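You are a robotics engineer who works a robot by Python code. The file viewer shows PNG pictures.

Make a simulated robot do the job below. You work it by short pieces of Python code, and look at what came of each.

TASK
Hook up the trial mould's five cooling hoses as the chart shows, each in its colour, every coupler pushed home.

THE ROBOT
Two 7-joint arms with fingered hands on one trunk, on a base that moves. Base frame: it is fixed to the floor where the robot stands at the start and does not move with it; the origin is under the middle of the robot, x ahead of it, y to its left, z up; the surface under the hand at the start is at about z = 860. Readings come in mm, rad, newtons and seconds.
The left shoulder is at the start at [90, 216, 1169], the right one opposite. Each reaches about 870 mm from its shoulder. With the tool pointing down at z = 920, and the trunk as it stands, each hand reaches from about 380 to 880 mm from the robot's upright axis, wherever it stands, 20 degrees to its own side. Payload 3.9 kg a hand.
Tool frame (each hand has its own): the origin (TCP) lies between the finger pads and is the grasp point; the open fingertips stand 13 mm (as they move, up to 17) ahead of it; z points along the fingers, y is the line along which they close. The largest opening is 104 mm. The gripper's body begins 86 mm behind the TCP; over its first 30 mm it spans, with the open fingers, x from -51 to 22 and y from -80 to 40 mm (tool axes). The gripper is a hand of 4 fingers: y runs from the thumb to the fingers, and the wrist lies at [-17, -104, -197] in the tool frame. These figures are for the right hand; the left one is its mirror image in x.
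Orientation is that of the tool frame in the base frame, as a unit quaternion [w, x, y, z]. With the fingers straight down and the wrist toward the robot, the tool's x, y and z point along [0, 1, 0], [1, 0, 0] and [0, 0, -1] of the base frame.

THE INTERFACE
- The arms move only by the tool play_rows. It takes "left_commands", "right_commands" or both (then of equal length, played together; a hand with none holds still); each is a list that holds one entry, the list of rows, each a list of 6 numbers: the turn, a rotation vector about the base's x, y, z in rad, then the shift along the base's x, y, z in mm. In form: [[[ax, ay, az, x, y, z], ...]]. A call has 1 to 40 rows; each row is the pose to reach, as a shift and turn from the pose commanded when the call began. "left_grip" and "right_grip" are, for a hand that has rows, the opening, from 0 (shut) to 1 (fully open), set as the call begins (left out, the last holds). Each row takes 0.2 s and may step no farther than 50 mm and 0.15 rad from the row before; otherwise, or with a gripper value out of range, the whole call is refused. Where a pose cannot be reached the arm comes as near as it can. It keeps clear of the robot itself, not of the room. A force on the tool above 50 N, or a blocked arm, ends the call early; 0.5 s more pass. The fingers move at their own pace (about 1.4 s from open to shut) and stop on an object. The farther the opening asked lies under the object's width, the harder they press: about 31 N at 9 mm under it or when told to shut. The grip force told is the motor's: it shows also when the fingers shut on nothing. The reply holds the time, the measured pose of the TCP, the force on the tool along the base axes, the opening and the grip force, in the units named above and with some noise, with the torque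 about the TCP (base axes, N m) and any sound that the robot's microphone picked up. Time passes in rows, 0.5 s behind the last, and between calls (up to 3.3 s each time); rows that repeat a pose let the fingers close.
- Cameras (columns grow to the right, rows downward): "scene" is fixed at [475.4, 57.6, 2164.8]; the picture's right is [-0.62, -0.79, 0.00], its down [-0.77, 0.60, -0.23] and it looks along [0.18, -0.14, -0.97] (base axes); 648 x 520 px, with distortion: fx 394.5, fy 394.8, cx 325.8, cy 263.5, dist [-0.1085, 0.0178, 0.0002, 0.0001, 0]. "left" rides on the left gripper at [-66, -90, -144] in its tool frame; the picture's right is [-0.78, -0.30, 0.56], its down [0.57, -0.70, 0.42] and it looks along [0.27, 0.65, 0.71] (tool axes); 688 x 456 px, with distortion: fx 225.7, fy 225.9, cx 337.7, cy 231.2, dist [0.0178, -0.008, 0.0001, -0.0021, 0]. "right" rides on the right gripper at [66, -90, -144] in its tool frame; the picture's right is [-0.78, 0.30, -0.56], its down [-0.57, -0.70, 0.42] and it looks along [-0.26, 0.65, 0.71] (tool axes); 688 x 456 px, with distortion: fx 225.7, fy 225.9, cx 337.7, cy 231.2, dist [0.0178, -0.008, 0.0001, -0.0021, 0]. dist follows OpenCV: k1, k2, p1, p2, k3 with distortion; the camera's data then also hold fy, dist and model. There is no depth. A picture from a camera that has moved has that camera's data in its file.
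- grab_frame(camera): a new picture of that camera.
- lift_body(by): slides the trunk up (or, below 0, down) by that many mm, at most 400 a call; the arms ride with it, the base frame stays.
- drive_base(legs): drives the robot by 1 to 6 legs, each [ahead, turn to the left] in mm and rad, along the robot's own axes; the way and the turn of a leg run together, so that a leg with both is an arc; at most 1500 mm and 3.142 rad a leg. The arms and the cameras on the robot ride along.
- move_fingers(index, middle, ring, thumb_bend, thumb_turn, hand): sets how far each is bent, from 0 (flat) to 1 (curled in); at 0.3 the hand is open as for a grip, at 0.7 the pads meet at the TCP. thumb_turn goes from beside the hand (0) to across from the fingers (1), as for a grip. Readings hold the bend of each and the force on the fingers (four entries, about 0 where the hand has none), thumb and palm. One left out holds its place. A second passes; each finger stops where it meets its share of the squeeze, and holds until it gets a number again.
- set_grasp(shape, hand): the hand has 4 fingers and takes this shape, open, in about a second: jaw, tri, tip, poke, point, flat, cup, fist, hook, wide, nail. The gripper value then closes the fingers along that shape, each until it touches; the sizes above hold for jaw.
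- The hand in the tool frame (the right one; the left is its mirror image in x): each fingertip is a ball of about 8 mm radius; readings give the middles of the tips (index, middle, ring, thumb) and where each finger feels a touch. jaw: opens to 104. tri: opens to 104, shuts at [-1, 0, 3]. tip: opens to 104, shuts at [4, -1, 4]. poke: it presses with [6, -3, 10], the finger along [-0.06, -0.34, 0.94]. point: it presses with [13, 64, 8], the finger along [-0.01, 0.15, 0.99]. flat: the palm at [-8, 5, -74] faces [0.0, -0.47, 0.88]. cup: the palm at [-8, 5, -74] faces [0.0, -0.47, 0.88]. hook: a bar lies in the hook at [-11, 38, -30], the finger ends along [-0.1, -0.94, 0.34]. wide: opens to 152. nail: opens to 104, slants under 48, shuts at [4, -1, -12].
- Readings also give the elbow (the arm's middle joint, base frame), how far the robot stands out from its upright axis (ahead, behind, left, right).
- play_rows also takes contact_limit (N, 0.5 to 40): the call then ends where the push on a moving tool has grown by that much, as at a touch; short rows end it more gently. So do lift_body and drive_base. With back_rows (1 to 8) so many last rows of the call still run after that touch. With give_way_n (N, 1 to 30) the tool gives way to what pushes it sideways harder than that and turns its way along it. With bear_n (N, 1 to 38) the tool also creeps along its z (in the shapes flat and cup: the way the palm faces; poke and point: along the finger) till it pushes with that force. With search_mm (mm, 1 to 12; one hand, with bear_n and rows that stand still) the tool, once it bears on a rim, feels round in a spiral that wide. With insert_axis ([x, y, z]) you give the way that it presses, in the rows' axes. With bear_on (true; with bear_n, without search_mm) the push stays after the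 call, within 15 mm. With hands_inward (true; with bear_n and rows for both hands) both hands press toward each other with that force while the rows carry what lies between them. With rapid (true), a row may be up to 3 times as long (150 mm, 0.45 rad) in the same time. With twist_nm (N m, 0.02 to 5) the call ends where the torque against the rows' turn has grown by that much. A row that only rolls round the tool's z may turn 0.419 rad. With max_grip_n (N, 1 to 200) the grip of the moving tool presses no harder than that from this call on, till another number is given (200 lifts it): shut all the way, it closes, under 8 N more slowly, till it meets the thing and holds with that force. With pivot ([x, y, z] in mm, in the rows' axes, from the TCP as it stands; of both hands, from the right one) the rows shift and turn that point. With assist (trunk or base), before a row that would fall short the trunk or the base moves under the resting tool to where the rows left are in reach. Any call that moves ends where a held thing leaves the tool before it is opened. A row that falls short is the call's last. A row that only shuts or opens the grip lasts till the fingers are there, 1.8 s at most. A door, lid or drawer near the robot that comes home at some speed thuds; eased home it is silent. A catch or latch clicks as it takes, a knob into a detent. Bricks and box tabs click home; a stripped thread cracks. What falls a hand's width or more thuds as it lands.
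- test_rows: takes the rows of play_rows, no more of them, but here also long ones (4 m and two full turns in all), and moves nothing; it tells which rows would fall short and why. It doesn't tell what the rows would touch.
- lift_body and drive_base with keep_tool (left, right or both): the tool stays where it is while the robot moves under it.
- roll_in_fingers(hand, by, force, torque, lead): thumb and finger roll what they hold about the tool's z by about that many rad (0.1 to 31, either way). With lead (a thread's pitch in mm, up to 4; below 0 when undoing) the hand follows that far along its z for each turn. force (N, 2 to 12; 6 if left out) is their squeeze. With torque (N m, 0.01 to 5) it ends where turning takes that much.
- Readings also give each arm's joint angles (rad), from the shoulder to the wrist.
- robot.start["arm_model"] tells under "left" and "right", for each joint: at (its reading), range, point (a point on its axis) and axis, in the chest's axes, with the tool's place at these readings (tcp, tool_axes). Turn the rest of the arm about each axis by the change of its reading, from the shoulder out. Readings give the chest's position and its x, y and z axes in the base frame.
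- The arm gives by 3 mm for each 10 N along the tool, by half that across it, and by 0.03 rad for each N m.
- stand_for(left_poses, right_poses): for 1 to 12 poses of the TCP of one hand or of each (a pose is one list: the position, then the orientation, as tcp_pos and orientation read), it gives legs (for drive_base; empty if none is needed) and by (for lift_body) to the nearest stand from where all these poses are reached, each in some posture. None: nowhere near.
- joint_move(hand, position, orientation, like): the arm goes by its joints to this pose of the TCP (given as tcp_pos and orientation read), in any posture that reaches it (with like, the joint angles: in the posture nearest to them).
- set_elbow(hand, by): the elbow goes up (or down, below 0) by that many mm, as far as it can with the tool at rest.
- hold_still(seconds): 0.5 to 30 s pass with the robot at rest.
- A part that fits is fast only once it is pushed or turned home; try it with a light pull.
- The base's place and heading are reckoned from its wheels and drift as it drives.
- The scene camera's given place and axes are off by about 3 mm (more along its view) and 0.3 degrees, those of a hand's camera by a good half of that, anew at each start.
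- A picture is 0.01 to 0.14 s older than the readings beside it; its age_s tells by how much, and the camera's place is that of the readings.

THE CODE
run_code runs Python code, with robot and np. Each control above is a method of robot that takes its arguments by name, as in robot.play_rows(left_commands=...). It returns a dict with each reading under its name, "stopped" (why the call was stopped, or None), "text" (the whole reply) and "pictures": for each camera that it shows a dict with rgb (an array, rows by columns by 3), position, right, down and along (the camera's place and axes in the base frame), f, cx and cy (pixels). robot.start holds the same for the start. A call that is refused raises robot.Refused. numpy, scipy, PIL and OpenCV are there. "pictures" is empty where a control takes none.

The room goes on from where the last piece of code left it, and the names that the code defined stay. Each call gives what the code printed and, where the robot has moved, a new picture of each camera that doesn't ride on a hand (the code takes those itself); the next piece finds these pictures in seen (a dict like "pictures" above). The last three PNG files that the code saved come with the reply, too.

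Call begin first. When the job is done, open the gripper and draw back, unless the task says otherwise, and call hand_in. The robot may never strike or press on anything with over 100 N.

Request:
begin()

```text
The code runs in /workdir/runs/start0.
t: 0.0
left_tcp_pos: [370.1, 233.2, 1336.2]
left_orientation: [0.0, 0.707, 0.707, 0.001]
left_ft_force: [-0.1, -0.1, 0.5]
left_torque: [-0.02, 0.04, 0.0]
left_finger_gap: 103.6
left_grip_force: 0.0
left_shape: jaw
left_bend: [0.3, 0.3, 0.3, 0.3, 0.98]
left_finger forces: [0.0, 0.0, 0.0, 0.0, 0.0, 0.0]
left_fingertips: [[-11.8, 59.4, 3.1], [11.2, 59.8, 3.9], [35.9, 60.0, 0.1], [0.4, -60.1, 0.7]]
left_joint angles: [1.669, 1.585, -0.496, 1.766, -1.388, 2.011, -2.463]
left_elbow: [180.8, 463.0, 1281.8]
right_tcp_pos: [479.6, -157.9, 1248.8]
right_orientation: [0.001, 0.707, 0.707, 0.0]
right_ft_force: [-0.6, -1.0, -0.5]
right_torque: [0.01, 0.01, 0.03]
right_finger_gap: 103.8
right_grip_force: 0.0
right_shape: jaw
right_bend: [0.3, 0.3, 0.3, 0.3, 0.98]
right_finger forces: [0.0, 0.0, 0.1, 0.0, 0.1, 0.1]
right_fingertips: [[11.7, 58.8, 3.1], [-11.2, 60.5, 3.8], [-35.6, 58.5, 0.2], [0.2, -60.2, 0.9]]
right_joint angles: [1.506, 1.271, -0.559, 1.787, -1.689, 1.864, -2.342]
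right_elbow: [267.1, -431.2, 1247.1]
trunk travel left (down, up): [-600.0, 340.0]
robot x, y, heading: [3.2, -1.8, 0.001]
stands out: [557.0, 235.0, 539.0, 510.0]
chest position: [-0.9, -0.3, 1146.8]
chest axes: [[1.0, 0.0, -0.0002], [0.0, 1.0, 0.0], [0.0002, 0.0, 1.0]]
at 0 s; pictures: scene
```

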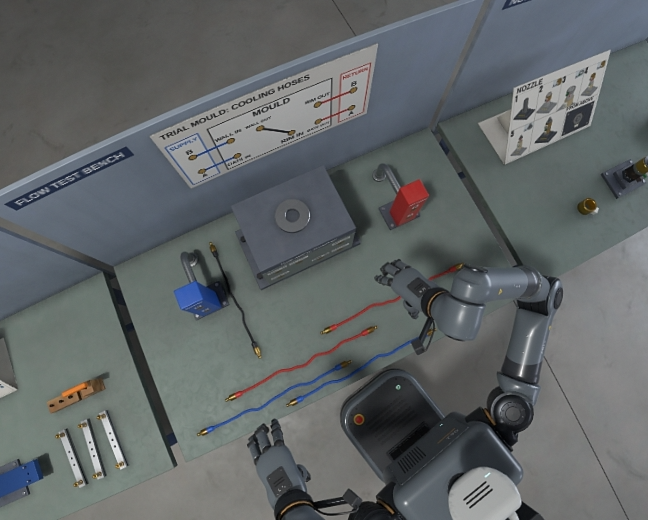

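```python
import numpy as np, cv2
from PIL import Image
print(robot.start.keys())
print(robot.start['arm_model'])
def save(p,name,scale=1,crop=None):
    im=p['rgb'] if isinstance(p,dict) else p
    if crop: im=im[crop[1]:crop[3],crop[0]:crop[2]]
    im=cv2.resize(im,None,fx=scale,fy=scale,interpolation=cv2.INTER_CUBIC)
    Image.fromarray(im).save(name)
s=robot.start['pictures']['scene']
print({k:v for k,v in s.items() if k!='rgb'})
save(s,'a.png',5,(140,30,390,200))
l=robot.grab_frame(camera='left'); r=robot.grab_frame(camera='right')
print(l.keys())
save(l['pictures']['left'],'l.png',2); save(r['pictures']['right'],'r.png',2)
```

```text
dict_keys(['stopped', 'text', 't', 'left_tcp_pos', 'left_orientation', 'left_ft_force', 'left_torque', 'left_finger_gap', 'left_grip_force', 'left_shape', 'left_bend', 'left_finger forces', 'left_fingertips', 'left_joint angles', 'left_elbow', 'right_tcp_pos', 'right_orientation', 'right_ft_force', 'right_torque', 'right_finger_gap', 'right_grip_force', 'right_shape', 'right_bend', 'right_finger forces', 'right_fingertips', 'right_joint angles', 'right_elbow', 'trunk travel left (down, up)', 'robot x, y, heading', 'stands out', 'chest position', 'chest axes', 'pictures', 'arm_model'])
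{'left': {'at': [1.66888, 1.58528, -0.49567, 1.76627, -1.38823, 2.00992, -2.46179], 'range': [[-1.15192, 2.96706], [-0.40143, 2.56563], [-2.56563, 2.56563], [0.03491, 2.51327], [-2.86234, 2.86234], [-2.00713, 2.00713], [-3.00197, 3.00197]], 'point': [[69.8, 153.5, 0.1], [90.3, 216.4, 21.6], [114.6, 295.2, 48.5], [182.3, 467.1, 136.3], [226.0, 429.3, 233.4], [266.1, 249.6, 387.0], [299.2, 249.6, 343.1]], 'axis': [[0.0, -0.9553, -0.2955], [-0.0981, -0.2941, 0.9507], [-0.2803, -0.9085, -0.31], [0.8866, -0.1213, -0.4463], [-0.3063, 0.5688, -0.7633], [0.5016, 0.7779, 0.3784], [-0.602, -0.0003, 0.7985]], 'slides': [False, False, False, False, False, False, False], 'tcp': [370.6, 232.9, 190.5], 'tool_axes': [[-0.0004, 1.0, 0.0], [1.0, 0.0004, 0.0003], [0.0003, 0.0, -1.0]]}, 'right': {'at': [1.5057, 1.27008, -0.55816, 1.78669, -1.68896, 1.86366, -2.34206], 'range': [[-1.15192, 2.96706], [-0.40143, 2.56563], [-2.56563, 2.56563], [0.03491, 2.51327], [-2.86234, 2.86234], [-2.00713, 2.00713], [-3.00197, 3.00197]], 'point': [[69.8, -153.6, 0.1], [90.3, -217.4, 18.4], [139.2, -286.7, 36.5], [268.0, -432.7, 99.4], [326.7, -377.7, 178.9], [374.6, -175.7, 298.9], [407.7, -175.7, 254.9]], 'axis': [[0.0, -0.9553, 0.2955], [-0.0649, -0.2949, -0.9533], [0.564, -0.799, 0.2087], [-0.6639, -0.2884, 0.69], [0.3589, 0.6866, 0.6323], [-0.5733, 0.6967, -0.4312], [0.6016, 0.0007, -0.7988]], 'slides': [False, False, False, False, False, False, False], 'tcp': [479.0, -158.8, 102.3], 'tool_axes': [[-0.0007, 1.0, 0.0003], [1.0, 0.0007, -0.0002], [-0.0002, 0.0003, -1.0]]}}
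{'position': array([ 475.4,   57.6, 2164.8]), 'right': array([-0.6163, -0.7875,  0.    ]), 'down': array([-0.7673,  0.6005, -0.225 ]), 'along': array([ 0.1772, -0.1387, -0.9744]), 'f': 394.5, 'cx': 325.8, 'cy': 263.5, 'fy': 394.8, 'dist': array([-1.085e-01,  1.780e-02,  2.000e-04,  1.000e-04,  0.000e+00]), 'model': 'radial', 'age_s': 0.021}
dict_keys(['stopped', 'text', 'taken', 'pictures'])
at 0 s; pictures: a.png, l.png, r.png
```

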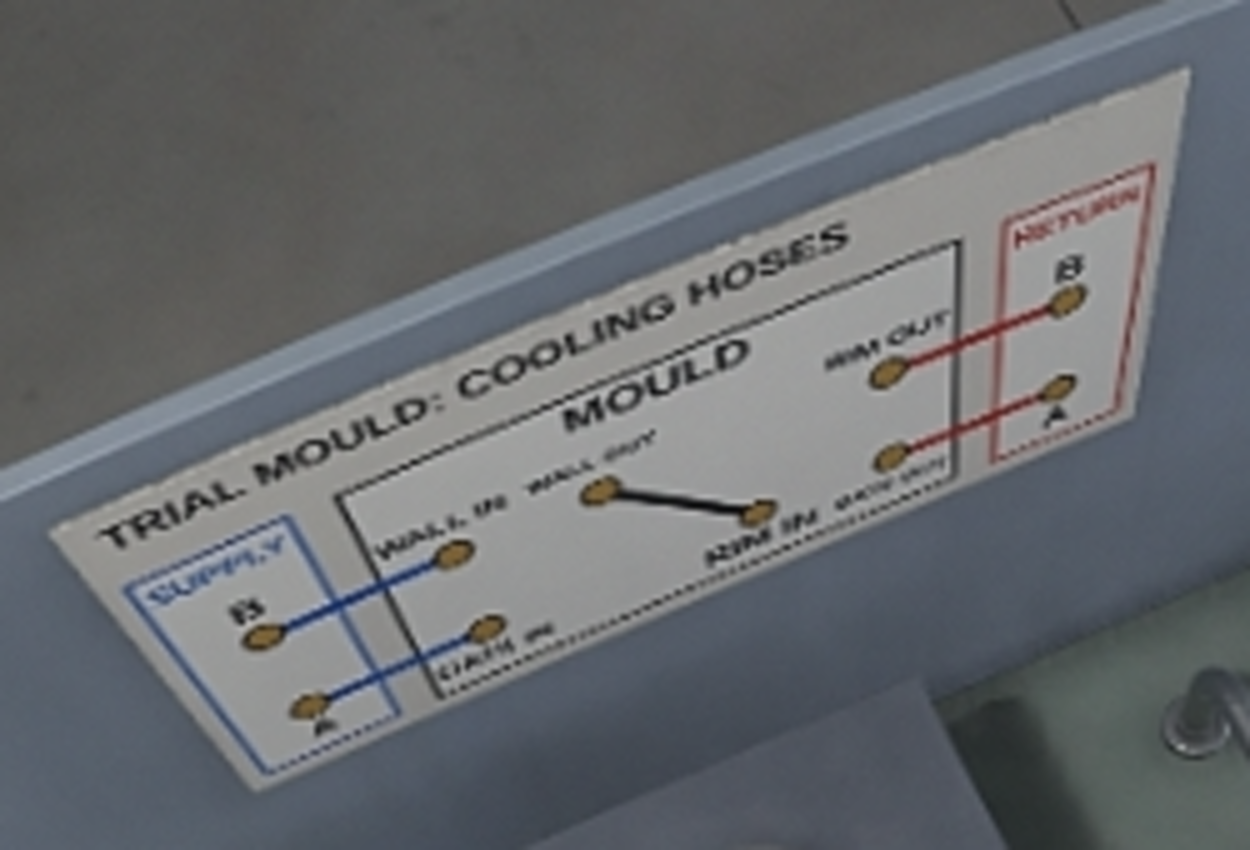

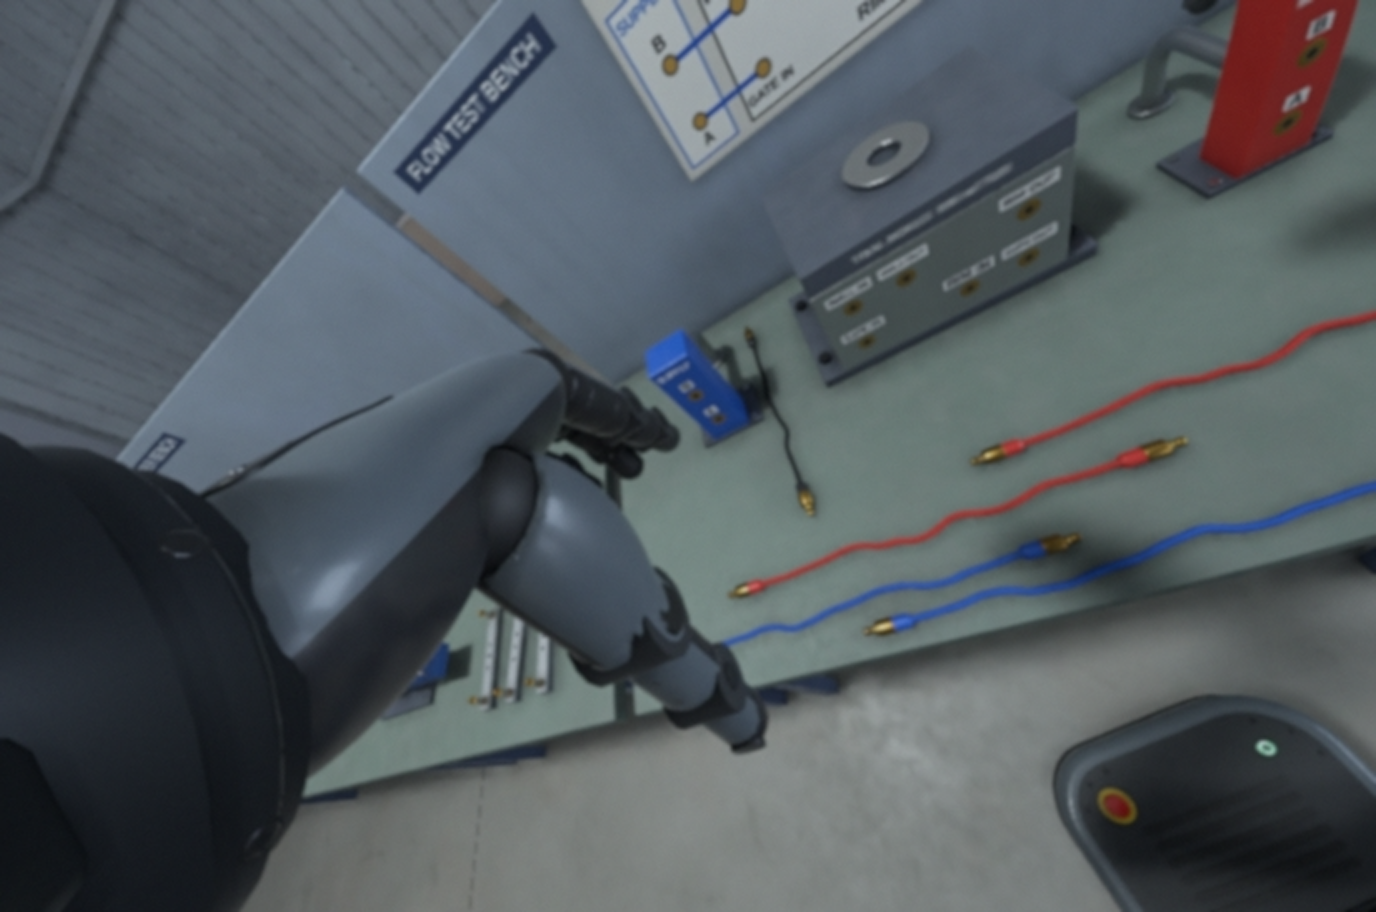

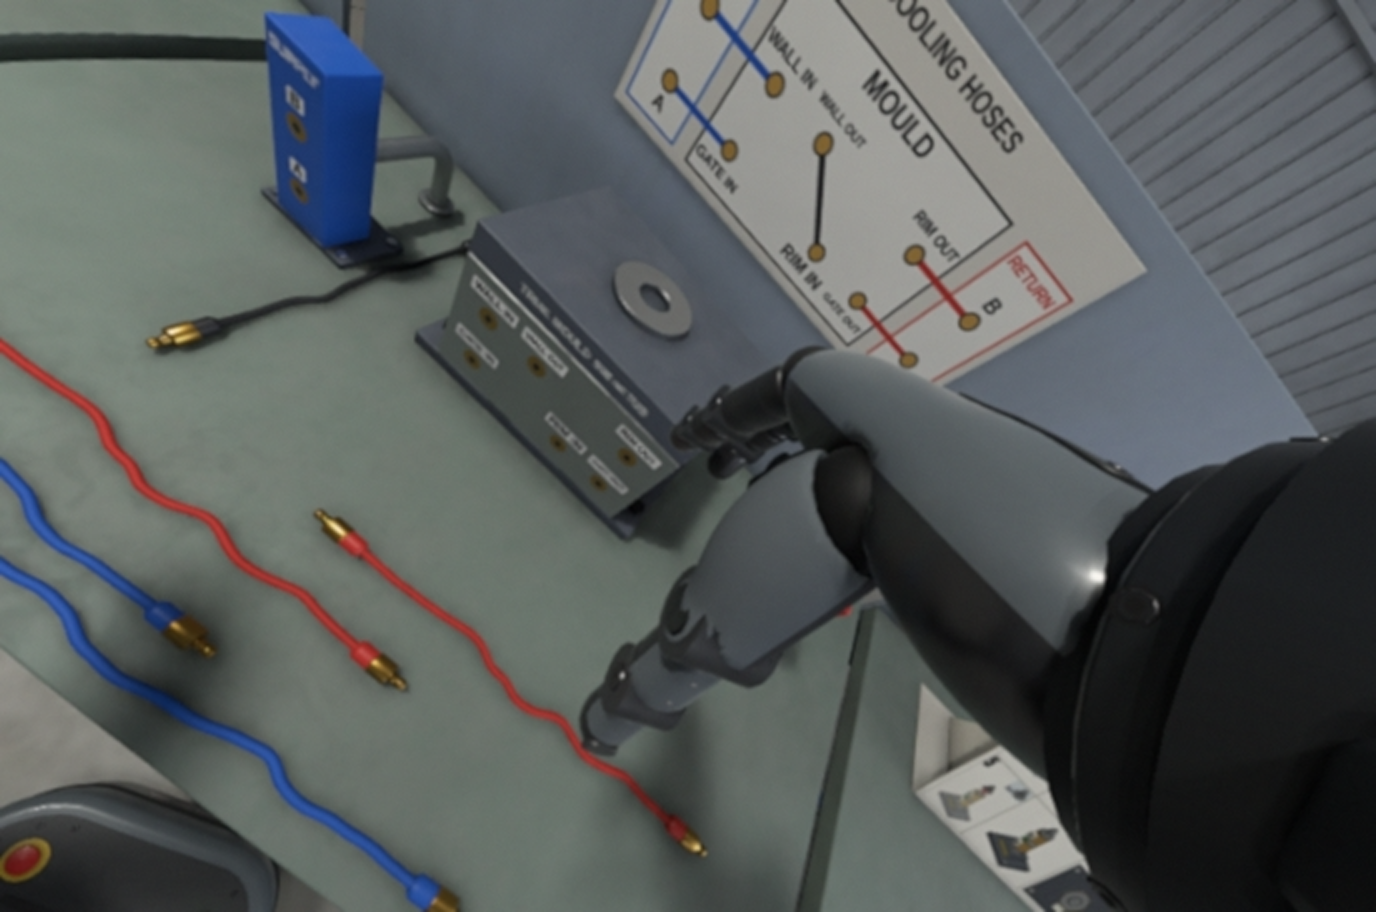

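```python
from scipy.spatial.transform import Rotation as Rot
np.set_printoptions(precision=2,suppress=True,linewidth=150)
def Kd(p):
    return np.array([[p['f'],0,p['cx']],[0,p.get('fy',p['f']),p['cy']],[0,0,1.]]),np.array(p['dist'],float)
def camR(p):
    M=np.array([p['right'],p['down'],p['along']],float).T
    U,S,Vt=np.linalg.svd(M); return U@Vt
def proj(p,X):
    X=np.atleast_2d(np.array(X,float)); K,d=Kd(p)
    Xc=(X-p['position'])@camR(p)
    x=Xc[:,0]/Xc[:,2]; y=Xc[:,1]/Xc[:,2]; r2=x*x+y*y
    k=1+d[0]*r2+d[1]*r2**2+d[4]*r2**3
    xd=x*k+2*d[2]*x*y+d[3]*(r2+2*x*x); yd=y*k+d[2]*(r2+2*y*y)+2*d[3]*x*y
    uv=np.stack([K[0,0]*xd+K[0,2],K[1,1]*yd+K[1,2]],1)
    uv[(Xc[:,2]<=1)|(r2>5)]=-1e4
    return uv
def ray(p,uv):
    K,d=Kd(p)
    n=cv2.undistortPointsIter(np.array([[uv]],float),K,d,None,None,(cv2.TERM_CRITERIA_COUNT|cv2.TERM_CRITERIA_EPS,50,1e-9))[0,0]
    v=camR(p)@np.array([n[0],n[1],1]); return v/np.linalg.norm(v)
def onplane(p,uv,P0,n):
    v=ray(p,uv); o=np.array(p['position']); n=np.array(n,float)
    return o+v*((np.array(P0)-o)@n)/(v@n)
def onz(p,uv,z): return onplane(p,uv,[0,0,z],[0,0,1])
def tri(obs):
    A=np.zeros((3,3));b=np.zeros(3)
    for p,uv in obs:
        v=ray(p,uv);M=np.eye(3)-np.outer(v,v);A+=M;b+=M@p['position']
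    X=np.linalg.solve(A,b)
    return X,[ (proj(p,X)[0]-uv).round(1).tolist() for p,uv in obs]
def ortho(p,O,ex,ey,w,h,res):
    # O = top-left
    j,i=np.meshgrid(np.arange(w),np.arange(h))
    X=np.array(O)+res*(j[...,None]*np.array(ex)+i[...,None]*np.array(ey))
    uv=proj(p,X.reshape(-1,3)).reshape(h,w,2).astype(np.float32)
    return cv2.remap(p['rgb'],uv[...,0],uv[...,1],cv2.INTER_CUBIC)
def top(p,x0=250,x1=1150,y0=-650,y1=650,z=860,res=1.0,grid=100):
    im=ortho(p,[x1,y1,z],[0,-1,0],[-1,0,0],int((y1-y0)/res),int((x1-x0)/res),res).copy()
    ov=im.copy()
    for x in np.arange(np.ceil(x0/grid)*grid,x1,grid):
        i=int(round((x1-x)/res)); cv2.line(ov,(0,i),(im.shape[1],i),(255,255,0),1); cv2.putText(im,str(int(x)),(2,i-2),0,0.45,(255,255,0),1);cv2.putText(ov,str(int(x)),(2,i-2),0,0.45,(255,255,0),1)
    for y in np.arange(np.ceil(y0/grid)*grid,y1,grid):
        j=int(round((y1-y)/res)); cv2.line(ov,(j,0),(j,im.shape[0]),(255,255,0),1); cv2.putText(im,str(int(y)),(j+2,12),0,0.45,(255,255,0),1);cv2.putText(ov,str(int(y)),(j+2,12),0,0.45,(255,255,0),1)
    return cv2.addWeighted(im,0.7,ov,0.3,0)
L0=l['pictures']['left'];R0=r['pictures']['right'];S0=s
save(top(S0,200,1200,-700,700),'a.png')
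save(R0,'b.png',5,(190,100,360,280))
save(L0,'c.png',5,(390,20,680,200))
```

```text
at 0 s; pictures: a.png, b.png, c.png
```

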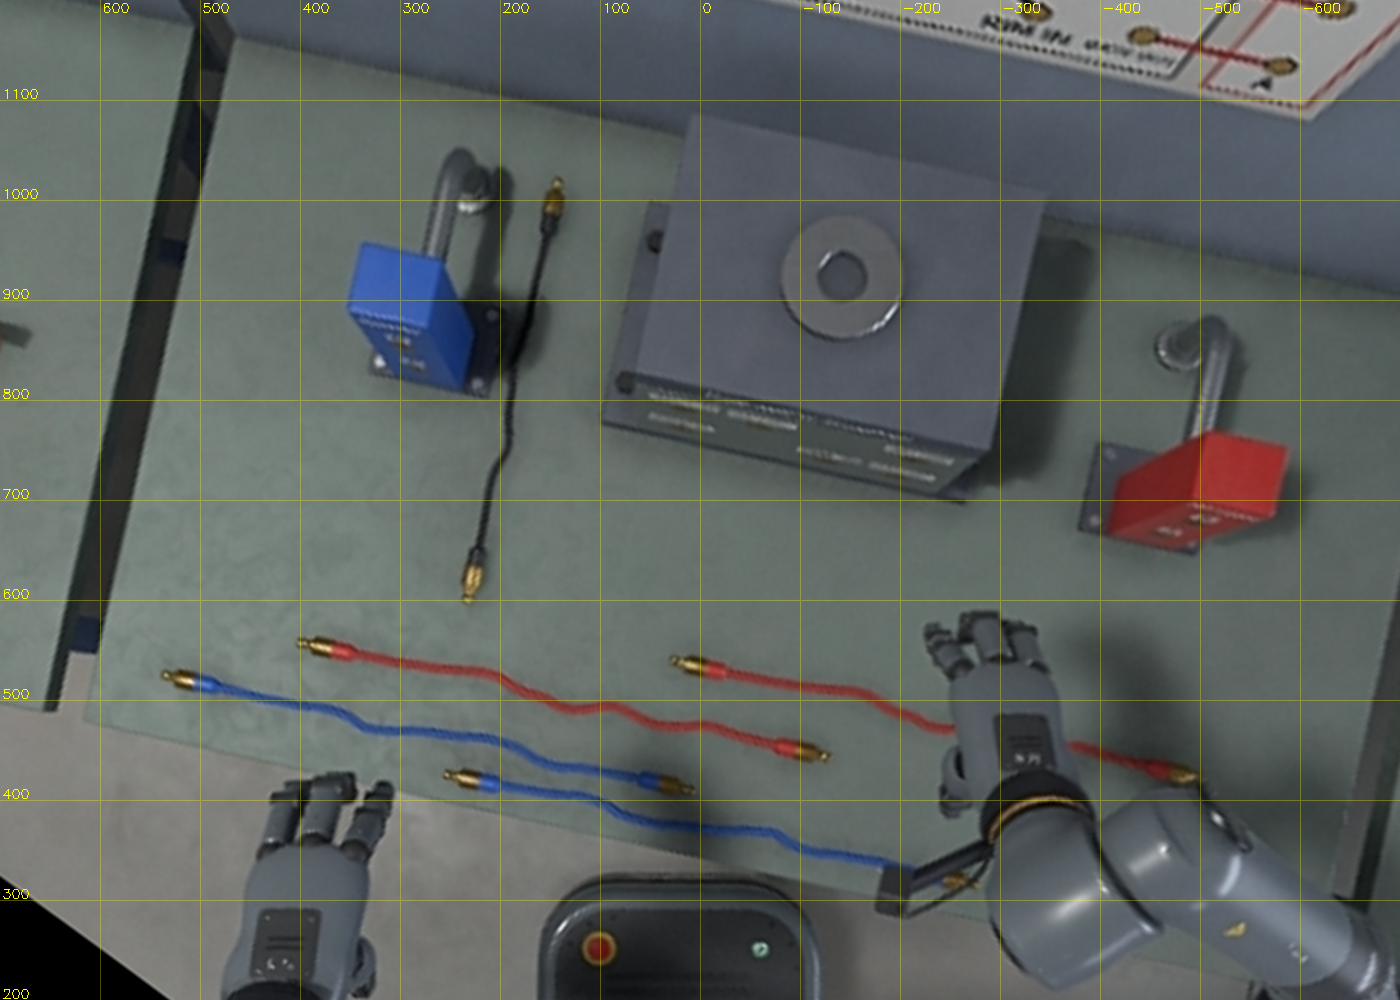

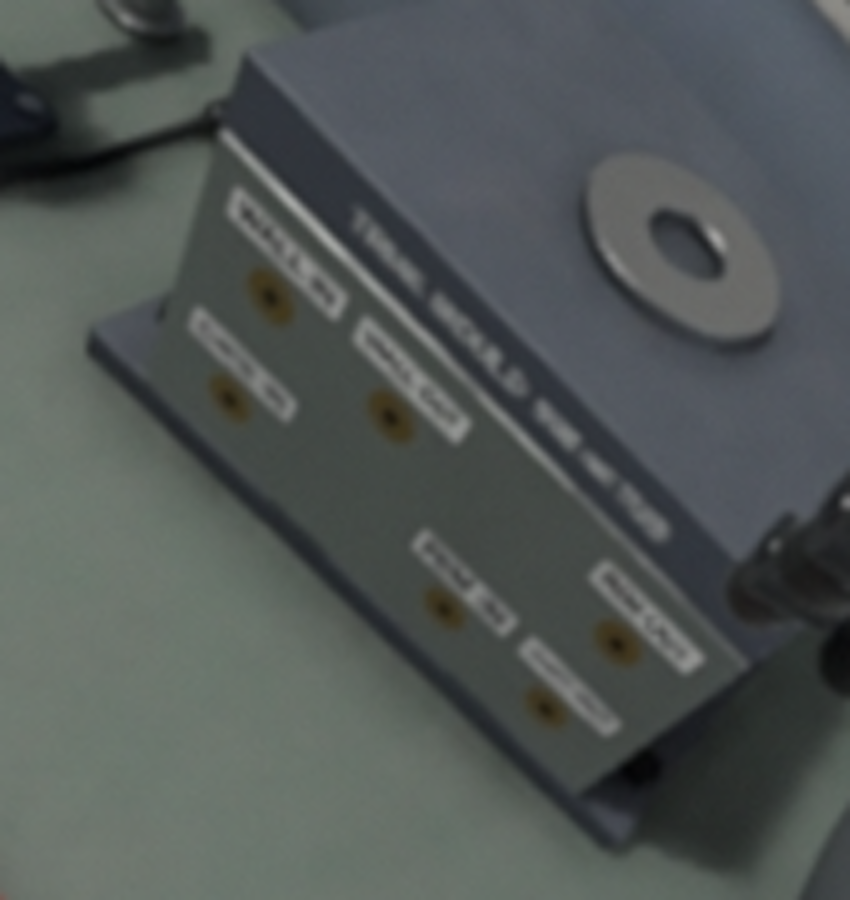

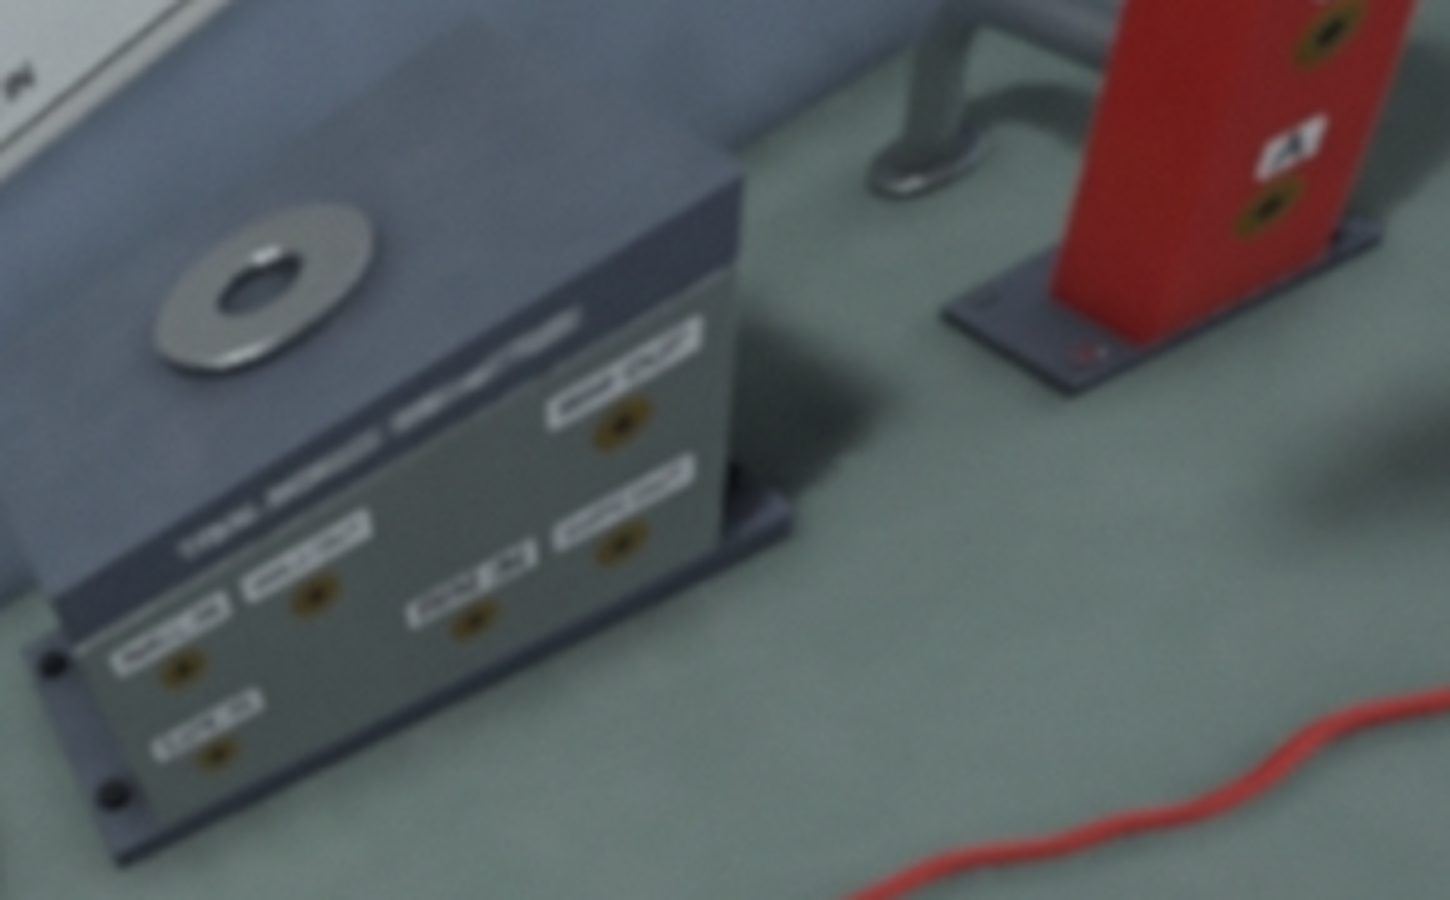

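```python
def uc(u,v,c,s): return np.array([(u+0.5)/s-0.5+c[0],(v+0.5)/s-0.5+c[1]])
Rr={'WI':(271,297),'WO':(391,416),'GI':(229,399),'RI':(444,608),'RO':(617,643),'GO':(546,707)}
Ll={'WI':(182,668),'WO':(315,595),'GI':(215,754),'RI':(475,620),'RO':(622,424),'GO':(622,543)}
P={}
for k in Rr:
    X,e=tri([(R0,uc(*Rr[k],(190,100),5)),(L0,uc(*Ll[k],(390,20),5))]);P[k]=X;print(k,X,e)
for k,a,b in [('SB',(297,128),(695,395)),('SA',(300,191),(719,418)),('blacktip',(149,343),(812,515)),('red1tip',(317,513),(974,461)),('red2tip',(406,688),(1187,440)),('blue1',(214,653),(1079,538))]:
    X,e=tri([(R0,uc(*a,(0,0),2)),(L0,uc(*b,(0,0),2))]);P[k]=X;print(k,X,e,proj(S0,X))
save(R0,'b.png',8,(60,150,220,260))
save(R0,'c.png',8,(60,280,220,360))
```

```text
WI [ 753.18   22.2  1002.29] [[0.3, -0.4], [0.3, 0.3]]
WO [ 737.74  -45.4  1002.57] [[0.1, -0.1], [0.1, 0.1]]
GI [754.28  23.03 926.79] [[0.3, -0.5], [0.3, 0.3]]
RI [ 722.45 -112.99  928.76] [[0.0, -0.1], [0.1, 0.0]]
RO [ 707.17 -180.52 1003.  ] [[-0.0, 0.1], [-0.0, -0.0]]
GO [ 707.48 -180.52  929.27] [[-0.0, 0.1], [-0.0, -0.0]]
SB [ 809.4   270.29 1000.51] [[0.4, -0.8], [0.4, 0.4]] [[200.85 308.2 ]]
SA [807.6  268.36 928.15] [[0.3, -0.5], [0.2, 0.3]] [[208.67 310.91]]
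blacktip [593.42 229.6  876.62] [[-0.2, 0.3], [-0.2, -0.1]] [[260.81 358.03]]
red1tip [535.22  27.58 880.5 ] [[0.1, -0.2], [0.2, 0.1]] [[321.69 333.44]]
red2tip [ 443.2  -130.53  868.94] [[0.0, -0.0], [0.0, 0.0]] [[377.22 325.79]]
blue1 [410.76   7.72 867.39] [[-0.1, 0.2], [-0.2, -0.1]] [[350.41 360.49]]
at 0 s; pictures: b.png, c.png
```

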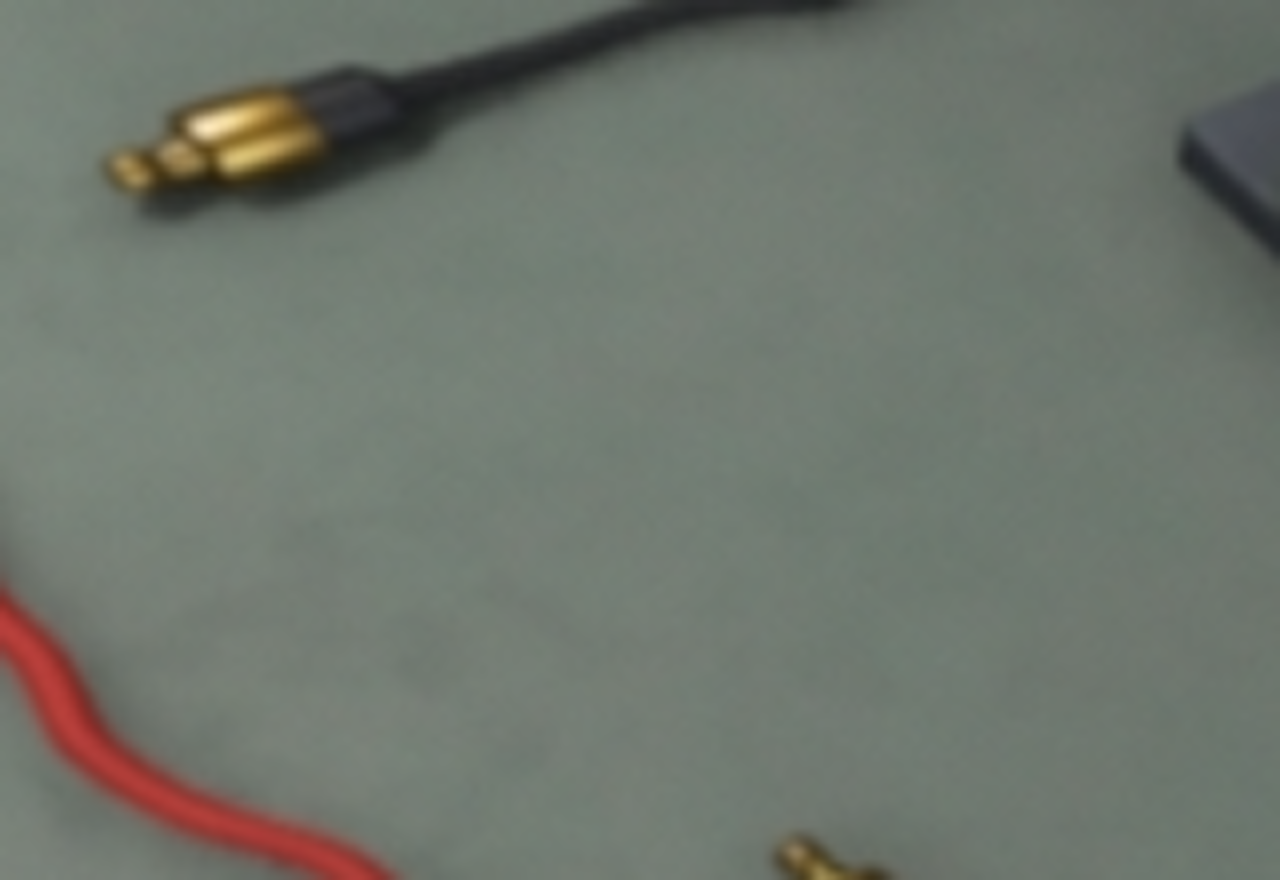

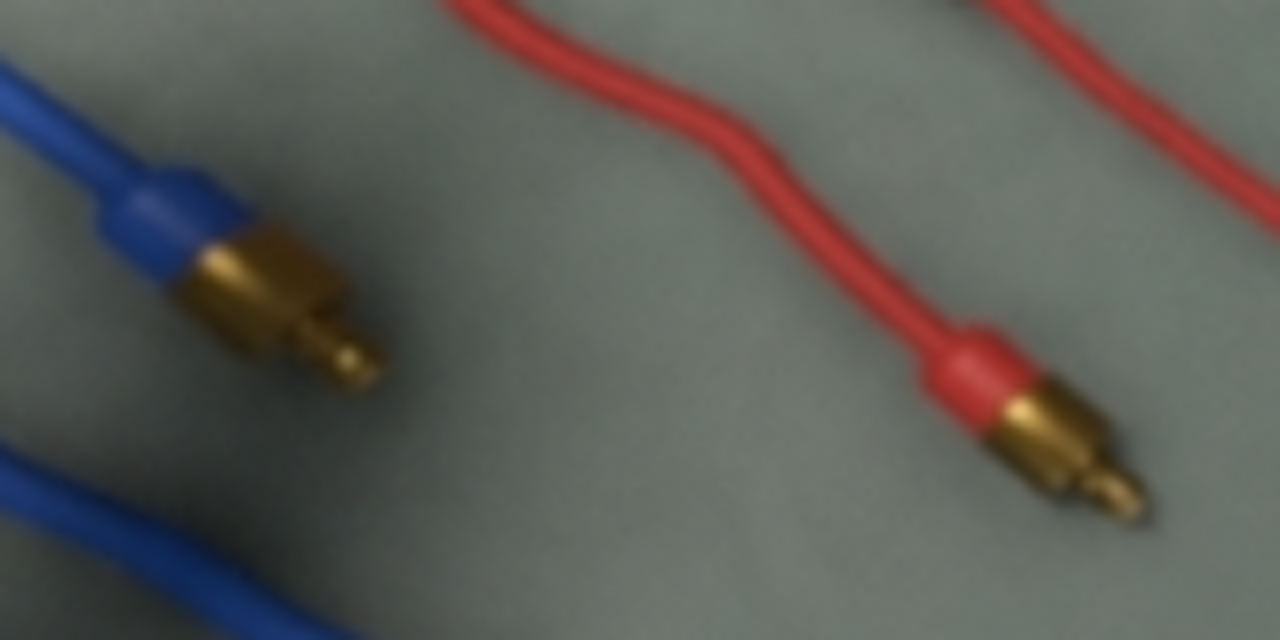

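```python
import time
Z6=[0,0,0,0,0,0]
ims=[]
for sh in ['tri','tip']:
    o=robot.set_grasp(shape=sh,hand='right')
    print(sh,o['right_bend'],o['right_fingertips'])
    for g in [0.4,0.17,0.0]:
        o=robot.play_rows(right_commands=[[Z6]*3],right_grip=g)
        print(g,o['right_finger_gap'],o['right_bend'],o['right_fingertips'])
        if g==0.17:
            ims.append(robot.grab_frame(camera='right')['pictures']['right']['rgb'])
print(o['text'])
save(np.vstack(ims),'a.png',1.5)
```

```text
tri [0.3, 0.3, 0.93, 0.3, 0.98] [[11.7, 58.8, 3.1], [-11.2, 60.5, 3.8], [-29.2, -7.2, -51.1], [0.2, -60.2, 0.9]]
0.4 40.9 [0.54, 0.54, 0.95, 0.54, 1.0] [[9.1, 27.8, 4.9], [-10.7, 29.2, 4.0], [-29.4, -6.7, -53.1], [-0.1, -29.6, 2.8]]
0.17 14.8 [0.63, 0.64, 0.95, 0.64, 1.0] [[8.4, 16.1, 3.2], [-10.8, 15.6, 3.6], [-29.4, -6.7, -53.1], [-0.1, -16.8, 3.1]]
0.0 0.2 [0.7, 0.72, 0.98, 0.7, 1.0] [[7.8, 5.5, 4.5], [-11.2, 1.9, 3.3], [-30.4, -7.3, -58.5], [-0.5, -0.2, 1.3]]
tip [0.33, 0.93, 0.95, 0.34, 0.99] [[11.8, 55.6, 3.8], [-11.3, -3.9, -45.0], [-30.2, -6.8, -53.8], [-1.6, -56.0, 2.3]]
0.4 42.4 [0.55, 0.93, 0.95, 0.54, 1.0] [[9.7, 28.0, 3.1], [-10.8, -3.7, -44.3], [-30.2, -6.8, -53.8], [-0.5, -28.5, 3.3]]
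0.17 17.9 [0.64, 0.93, 0.95, 0.63, 1.0] [[7.7, 16.0, 3.6], [-11.2, -3.3, -46.2], [-30.2, -6.8, -53.8], [-0.5, -18.4, 3.2]]
0.0 0.0 [0.74, 0.96, 0.98, 0.74, 1.0] [[6.6, -8.0, -1.0], [-11.0, -2.8, -49.7], [-28.9, -6.6, -58.3], [-5.2, 2.6, -1.1]]
t: 12.6
left_tcp_pos: [370.1, 233.2, 1336.2]
left_orientation: [0.0, 0.707, 0.707, 0.001]
left_ft_force: [0.4, -0.8, 0.2]
left_mean force: [-0.15, -0.15, 0.07]
left_torque: [0.0, -0.01, 0.03]
left_finger_gap: 103.6
left_grip_force: 0.1
left_shape: jaw
left_bend: [0.3, 0.3, 0.3, 0.3, 0.98]
left_finger forces: [0.0, 0.0, 0.0, 0.0, 0.0, 0.0]
left_fingertips: [[-11.8, 59.4, 3.1], [11.2, 59.8, 3.9], [35.9, 60.0, 0.1], [0.4, -60.1, 0.7]]
left_joint angles: [1.669, 1.585, -0.496, 1.766, -1.388, 2.011, -2.463]
left_elbow: [180.8, 463.0, 1281.8]
right_tcp_pos: [479.6, -157.9, 1248.8]
right_orientation: [0.001, 0.707, 0.707, 0.0]
right_ft_force: [0.6, 0.6, 0.1]
right_mean force: [0.05, 0.01, 0.09]
right_torque: [-0.02, -0.01, -0.03]
right_finger_gap: 0.0
right_grip_force: 30.8
right_shape: tip
right_bend: [0.74, 0.96, 0.98, 0.74, 1.0]
right_finger forces: [0.0, 0.0, 0.0, 0.1, 0.1, 0.0]
right_fingertips: [[6.6, -8.0, -1.0], [-11.0, -2.8, -49.7], [-28.9, -6.6, -58.3], [-5.2, 2.6, -1.1]]
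right_joint angles: [1.506, 1.271, -0.559, 1.787, -1.689, 1.864, -2.342]
right_elbow: [267.1, -431.2, 1247.1]
right joints allow a turn about the tool's z of: [1.92, -0.524]
trunk travel left (down, up): [-600.0, 340.0]
robot x, y, heading: [3.2, -1.8, 0.001]
stands out: [522.0, 235.0, 539.0, 510.0]
chest position: [-0.9, -0.3, 1146.8]
chest axes: [[1.0, 0.0, -0.0001], [0.0, 1.0, 0.0], [0.0001, 0.0, 1.0]]
at 13 s; pictures: scene, a.png
```

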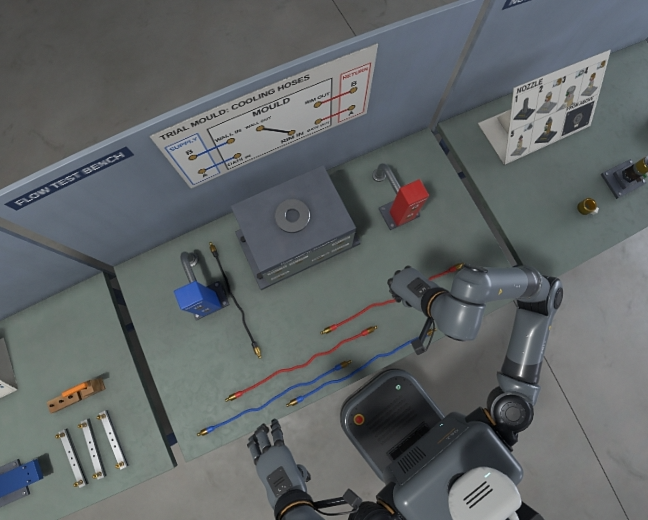

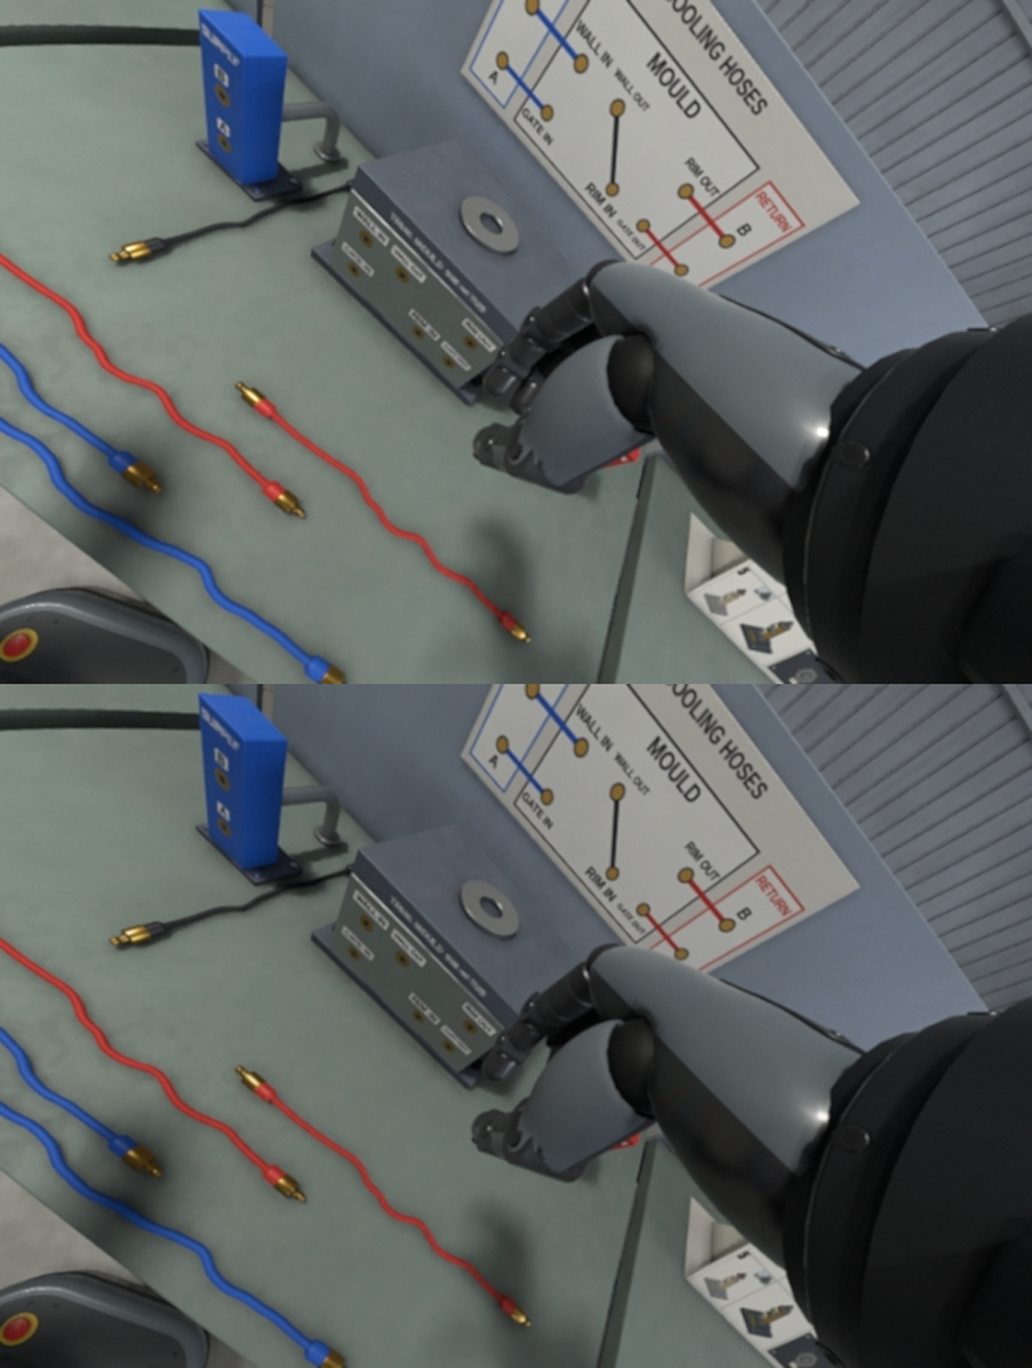

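```python
from scipy.optimize import least_squares
st=dict(o)
AM=robot.start['arm_model']
def upd(o):
    global st
    st.update({k:v for k,v in o.items() if k!='pictures'}); return o
def q2R(q): return Rot.from_quat([q[1],q[2],q[3],q[0]]).as_matrix()
def R2q(R):
    x,y,z,w=Rot.from_matrix(R).as_quat(); return [float(w),float(x),float(y),float(z)]
def pose(h): return np.array(st[h+'_tcp_pos'],float),q2R(st[h+'_orientation'])
def rv(v): return Rot.from_rotvec(v).as_matrix()
def chest(): return np.array(st['chest position'],float),np.array(st['chest axes'],float).T
def rod(a,t):
    K=np.array([[0,-a[2],a[1]],[a[2],0,-a[0]],[-a[1],a[0],0]]);return np.eye(3)+np.sin(t)*K+(1-np.cos(t))*K@K
for h in AM:
    AM[h]['A']=[np.array(a)/np.linalg.norm(a) for a in AM[h]['axis']];AM[h]['Pt']=np.array(AM[h]['point'],float)
    U,S_,Vt=np.linalg.svd(np.array(AM[h]['tool_axes']).T);AM[h]['T']=U@Vt
def fk(h,q,ch=None,full=False):
    m=AM[h]; cp,cR=ch or chest(); R=cR.copy();t=cp.copy();pts=[];axs=[]
    for i in range(7):
        pts.append(R@m['Pt'][i]+t);axs.append(R@m['A'][i])
        Ri=rod(m['A'][i],q[i]-m['at'][i]); t=t+R@(m['Pt'][i]-Ri@m['Pt'][i]); R=R@Ri
    p=R@np.array(m['tcp'])+t; RR=R@m['T']
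    return (p,RR,np.array(pts),np.array(axs)) if full else (p,RR)
def ik(h,p,R,q0,ch=None,it=60,center=0.0):
    lo,hi=np.array(AM[h]['range']).T; q=np.clip(np.array(q0,float),lo+.02,hi-.02)
    for k in range(it):
        pp,RR,pts,axs=fk(h,q,ch,True)
        e=np.r_[(p-pp)/300,Rot.from_matrix(R@RR.T).as_rotvec()]
        J=np.vstack([np.cross(axs,pp-pts).T/300,axs.T])
        if np.linalg.norm(e)<1e-4 and (center==0 or k>25): break
        free=np.ones(7,bool)
        for _ in range(3):
            Jf=J*free; Jp=Jf.T@np.linalg.inv(Jf@Jf.T+1e-3*np.eye(6))
            dq=Jp@e
            if center and k<it-10:
                g=-((q-(lo+hi)/2)/((hi-lo)/2))**3*center; dq=dq+(np.eye(7)-Jp@Jf)@(g*free)
            bad=((q<=lo+.021)&(dq<0))|((q>=hi-.021)&(dq>0))
            if not (bad&free).any(): break
            free&=~bad
        dq*=min(1,0.4/np.abs(dq).max()) if np.abs(dq).max()>0 else 1
        q=np.clip(q+dq,lo+.02,hi-.02)
    pp,RR=fk(h,q,ch); err=np.linalg.norm(p-pp)+300*np.linalg.norm(Rot.from_matrix(R@RR.T).as_rotvec())
    return q,err,np.minimum(q-lo,hi-q).min()
def iks(h,p,R,n=12,ch=None):
    lo,hi=np.array(AM[h]['range']).T; rs=np.random.RandomState(0); out=[]
    for i in range(n):
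        q0=st[h+'_joint angles'] if i==0 else lo+(hi-lo)*(0.15+0.7*rs.rand(7))
        q,e,m=ik(h,p,R,q0,ch,center=0.3)
        if e<2 and not any(np.abs(q-o[0]).max()<0.4 for o in out): out.append((q,m))
    return sorted(out,key=lambda o:-o[1])
ang=-np.radians(12.8); N=np.array([np.cos(ang),np.sin(ang),0]); T=np.array([-np.sin(ang),np.cos(ang),0]); UP=np.array([0,0,1.])
def B(u,v,z): return u*N+v*T+z*UP
def toB(X): X=np.array(X);return np.stack([X@N,X@T,X@UP],-1)
def graspR(h,a,th,lead=1,roll=0):
    # a: coupler axis (to tip); lead=+1 index side leads
    a=np.array(a,float);a/=np.linalg.norm(a); d=-UP-a*(-UP@a); d/=np.linalg.norm(d); d=rv(a*roll)@d
    z=d*np.cos(th)+a*np.sin(th); f=a*np.cos(th)-d*np.sin(th)
    x=f*lead*(1 if h=='right' else -1); return np.array([x,np.cross(z,x),z]).T
print(fk('right',st['right_joint angles']))
for h,vs in [('right',[188,-20,-274]),('left',[442,188,-20])]:
  for lead in (1,-1):
    for th in (0.2,0.5):
      for v in vs:
        s_=iks(h,B(700,v,930),graspR(h,N,th,lead),8)
        print(h,lead,th,v,[(q.round(1).tolist(),round(m,2)) for q,m in s_[:2]])
```

```text
(array([ 478.08, -159.44, 1248.92]), array([[ 0.,  1., -0.],
       [ 1., -0., -0.],
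       [-0., -0., -1.]]))
right 1 0.2 188 []
right 1 0.2 -20 [([1.7, 0.5, -1.8, 0.8, -1.6, 1.7, -0.7], np.float64(0.33)), ([1.1, -0.3, 0.3, 0.8, -1.0, -1.9, 1.9], np.float64(0.11))]
right 1 0.2 -274 [([1.6, 1.2, -1.7, 1.3, -1.9, 1.6, -0.9], np.float64(0.46)), ([0.9, -0.1, 0.6, 1.3, -1.1, -1.7, 1.4], np.float64(0.29))]
right 1 0.5 188 []
right 1 0.5 -20 [([1.8, 0.6, -1.9, 1.1, -1.8, 1.6, -0.3], np.float64(0.44)), ([0.8, -0.2, -0.0, 1.1, -0.9, -1.8, 2.1], np.float64(0.18))]
right 1 0.5 -274 [([1.5, 1.4, -1.6, 1.6, -2.1, 1.5, -0.6], np.float64(0.54)), ([0.6, -0.0, 0.3, 1.5, -0.9, -1.6, 1.6], np.float64(0.36))]
right -1 0.2 188 [([1.2, 0.3, -0.8, 1.0, 1.3, -1.1, -0.7], np.float64(0.74)), ([1.5, 0.4, -1.5, 0.6, -0.9, 0.9, 2.0], np.float64(0.56))]
right -1 0.2 -20 [([1.3, 1.0, -1.4, 1.1, -0.9, 0.9, 1.8], np.float64(1.06)), ([0.9, 0.8, -0.6, 1.5, 1.4, -1.3, -0.8], np.float64(0.72))]
right -1 0.2 -274 [([1.0, 1.3, -1.2, 0.9, -0.7, 1.2, 1.3], np.float64(0.77)), ([0.7, 1.1, -0.3, 1.3, 1.7, -1.5, -1.3], np.float64(0.55))]
right -1 0.5 188 [([1.1, 0.4, -0.8, 1.3, 0.9, -1.0, -0.6], np.float64(0.83)), ([1.6, 0.6, -1.8, 1.0, -0.9, 0.5, 2.1], np.float64(0.75))]
right -1 0.5 -20 [([1.3, 1.2, -1.5, 1.4, -1.0, 0.6, 1.8], np.float64(1.07)), ([0.7, 0.9, -0.5, 1.7, 1.2, -1.1, -0.8], np.float64(0.78))]
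right -1 0.5 -274 [([0.9, 1.6, -1.2, 1.3, -0.6, 0.8, 1.1], np.float64(1.01)), ([0.4, 1.1, -0.1, 1.6, 1.6, -1.2, -1.4], np.float64(0.8))]
left 1 0.2 442 [([1.3, 0.6, -1.2, 0.9, 0.8, -1.5, 2.0], np.float64(0.48)), ([1.2, 0.1, 0.2, 0.5, -0.6, -1.5, 1.5], np.float64(0.46))]
left 1 0.2 188 [([1.7, 0.1, -1.7, 0.3, -1.8, 1.5, -1.2], np.float64(0.3)), ([1.3, -0.2, -0.4, 0.5, -0.1, -1.7, 2.0], np.float64(0.24))]
left 1 0.2 -20 []
left 1 0.5 442 [([1.6, 0.8, -1.7, 1.0, -2.0, 1.1, -1.0], np.float64(0.85)), ([1.1, 0.7, -1.0, 1.2, 0.4, -1.4, 2.2], np.float64(0.56))]
left 1 0.5 188 [([1.8, 0.3, -1.8, 0.9, -1.9, 1.4, -0.7], np.float64(0.64)), ([1.0, -0.1, -0.4, 1.0, -0.4, -1.7, 2.1], np.float64(0.27))]
left 1 0.5 -20 []
left -1 0.2 442 []
left -1 0.2 188 [([1.4, 0.2, -0.6, 0.5, 1.5, -1.4, -1.5], np.float64(0.44)), ([1.6, 0.0, 2.1, 0.4, 2.1, 1.5, 1.1], np.float64(0.32))]
left -1 0.2 -20 []
left -1 0.5 442 []
left -1 0.5 188 [([1.1, 0.5, -0.7, 1.2, 1.5, -1.1, -1.3], np.float64(0.87)), ([1.3, 0.6, -1.3, 0.8, -0.9, 0.9, 1.3], np.float64(0.79))]
left -1 0.5 -20 [([1.5, 0.3, -1.5, 0.7, -0.9, 0.7, 1.6], np.float64(0.65)), ([1.3, 0.2, -1.0, 1.1, 1.3, -0.9, -1.0], np.float64(0.6))]
at 13 s; pictures: none, as the robot has not moved
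```

```python
def brief(o,h):
    print('t',o.get('t'),'stop',o['stopped'],'| B',toB(o[h+'_tcp_pos']).round(1),'F',toB(o.get(h+'_mean force',o[h+'_ft_force'])).round(1),'gap',o[h+'_finger_gap'],'gf',o[h+'_grip_force'],'ff',o[h+'_finger forces'],'q',np.round(o[h+'_joint angles'],2))
    for ln in o['text'].split('\n'):
        k=ln.split(':')[0]
        if k not in o and 'joints allow' not in ln and not ln.startswith('at '): print('   >>',ln)
        elif 'sound' in k.lower() or 'heard' in k.lower(): print('   >>',ln)
def mkrows(h,wps,step=30,astep=0.1,hold=0):
    p0,R0_=pose(h); rows=[]; pa,Ra=p0,R0_
    for p,R in wps:
        p=pa if p is None else np.array(p,float); R=Ra if R is None else R
        w=Rot.from_matrix(R@Ra.T).as_rotvec()
        n=int(max(1,np.ceil(np.linalg.norm(p-pa)/step),np.ceil(np.linalg.norm(w)/astep)))
        for i in range(1,n+1):
            Ri=rv(w*i/n)@Ra; pi=pa+(p-pa)*i/n
            rows.append((pi,Ri))
        pa,Ra=p,R
    return rows+[rows[-1]]*hold
def rel(h,rows,base=None):
    p0,R0_=base or pose(h)
    return [[float(x) for x in np.r_[Rot.from_matrix(R@R0_.T).as_rotvec(),p-p0]] for p,R in rows]
def test(h,wps,step=45,astep=0.14):
    o=robot.test_rows(**{h+'_commands':[rel(h,mkrows(h,wps,step,astep))[:40]]}); print(o['text']); return o
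def path(h,wps,step=30,astep=0.1,grip=None,hold=0,quiet=False,**kw):
    rows=mkrows(h,wps,step,astep,hold)
    for i in range(0,len(rows),40):
        a={h+'_commands':[rel(h,rows[i:i+40])]}
        if grip is not None and i==0: a[h+'_grip']=grip
        o=upd(robot.play_rows(**a,**kw))
        if o['stopped']: break
    if not quiet or o['stopped']: brief(o,h)
    pe,Re=pose(h); e=np.linalg.norm(pe-rows[-1][0]); ea=np.linalg.norm(Rot.from_matrix(Re@rows[-1][1].T).as_rotvec())
    if e>3 or ea>0.03: print('   off by',round(e,1),round(ea,3))
    return o
def move(h,p=None,R=None,**kw): return path(h,[(p,R)],**kw)
def grip(h,g,n=1,**kw):
    o=upd(robot.play_rows(**{h+'_commands':[[Z6]*n],h+'_grip':g},**kw)); brief(o,h); return o
def shot(c): return robot.grab_frame(camera=c)['pictures'][c]
upd(robot.set_grasp(shape='tri',hand='right')); upd(robot.set_grasp(shape='tri',hand='left'))
move('right',[470,10,1300],None,grip=0.18)
p=shot('left'); save(p,'a.png',2)
```

```text
t 16.5 stop None | B [ 456.1  113.4 1301.3] F [-0.4  0.1 -0.2] gap 19.2 gf 0.1 ff [0.0, 0.2, 0.1, 0.1, 0.0, 0.0] q [ 2.11  0.91 -1.08  1.47 -1.56  1.79 -2.1 ]
at 16 s; pictures: scene, a.png
```

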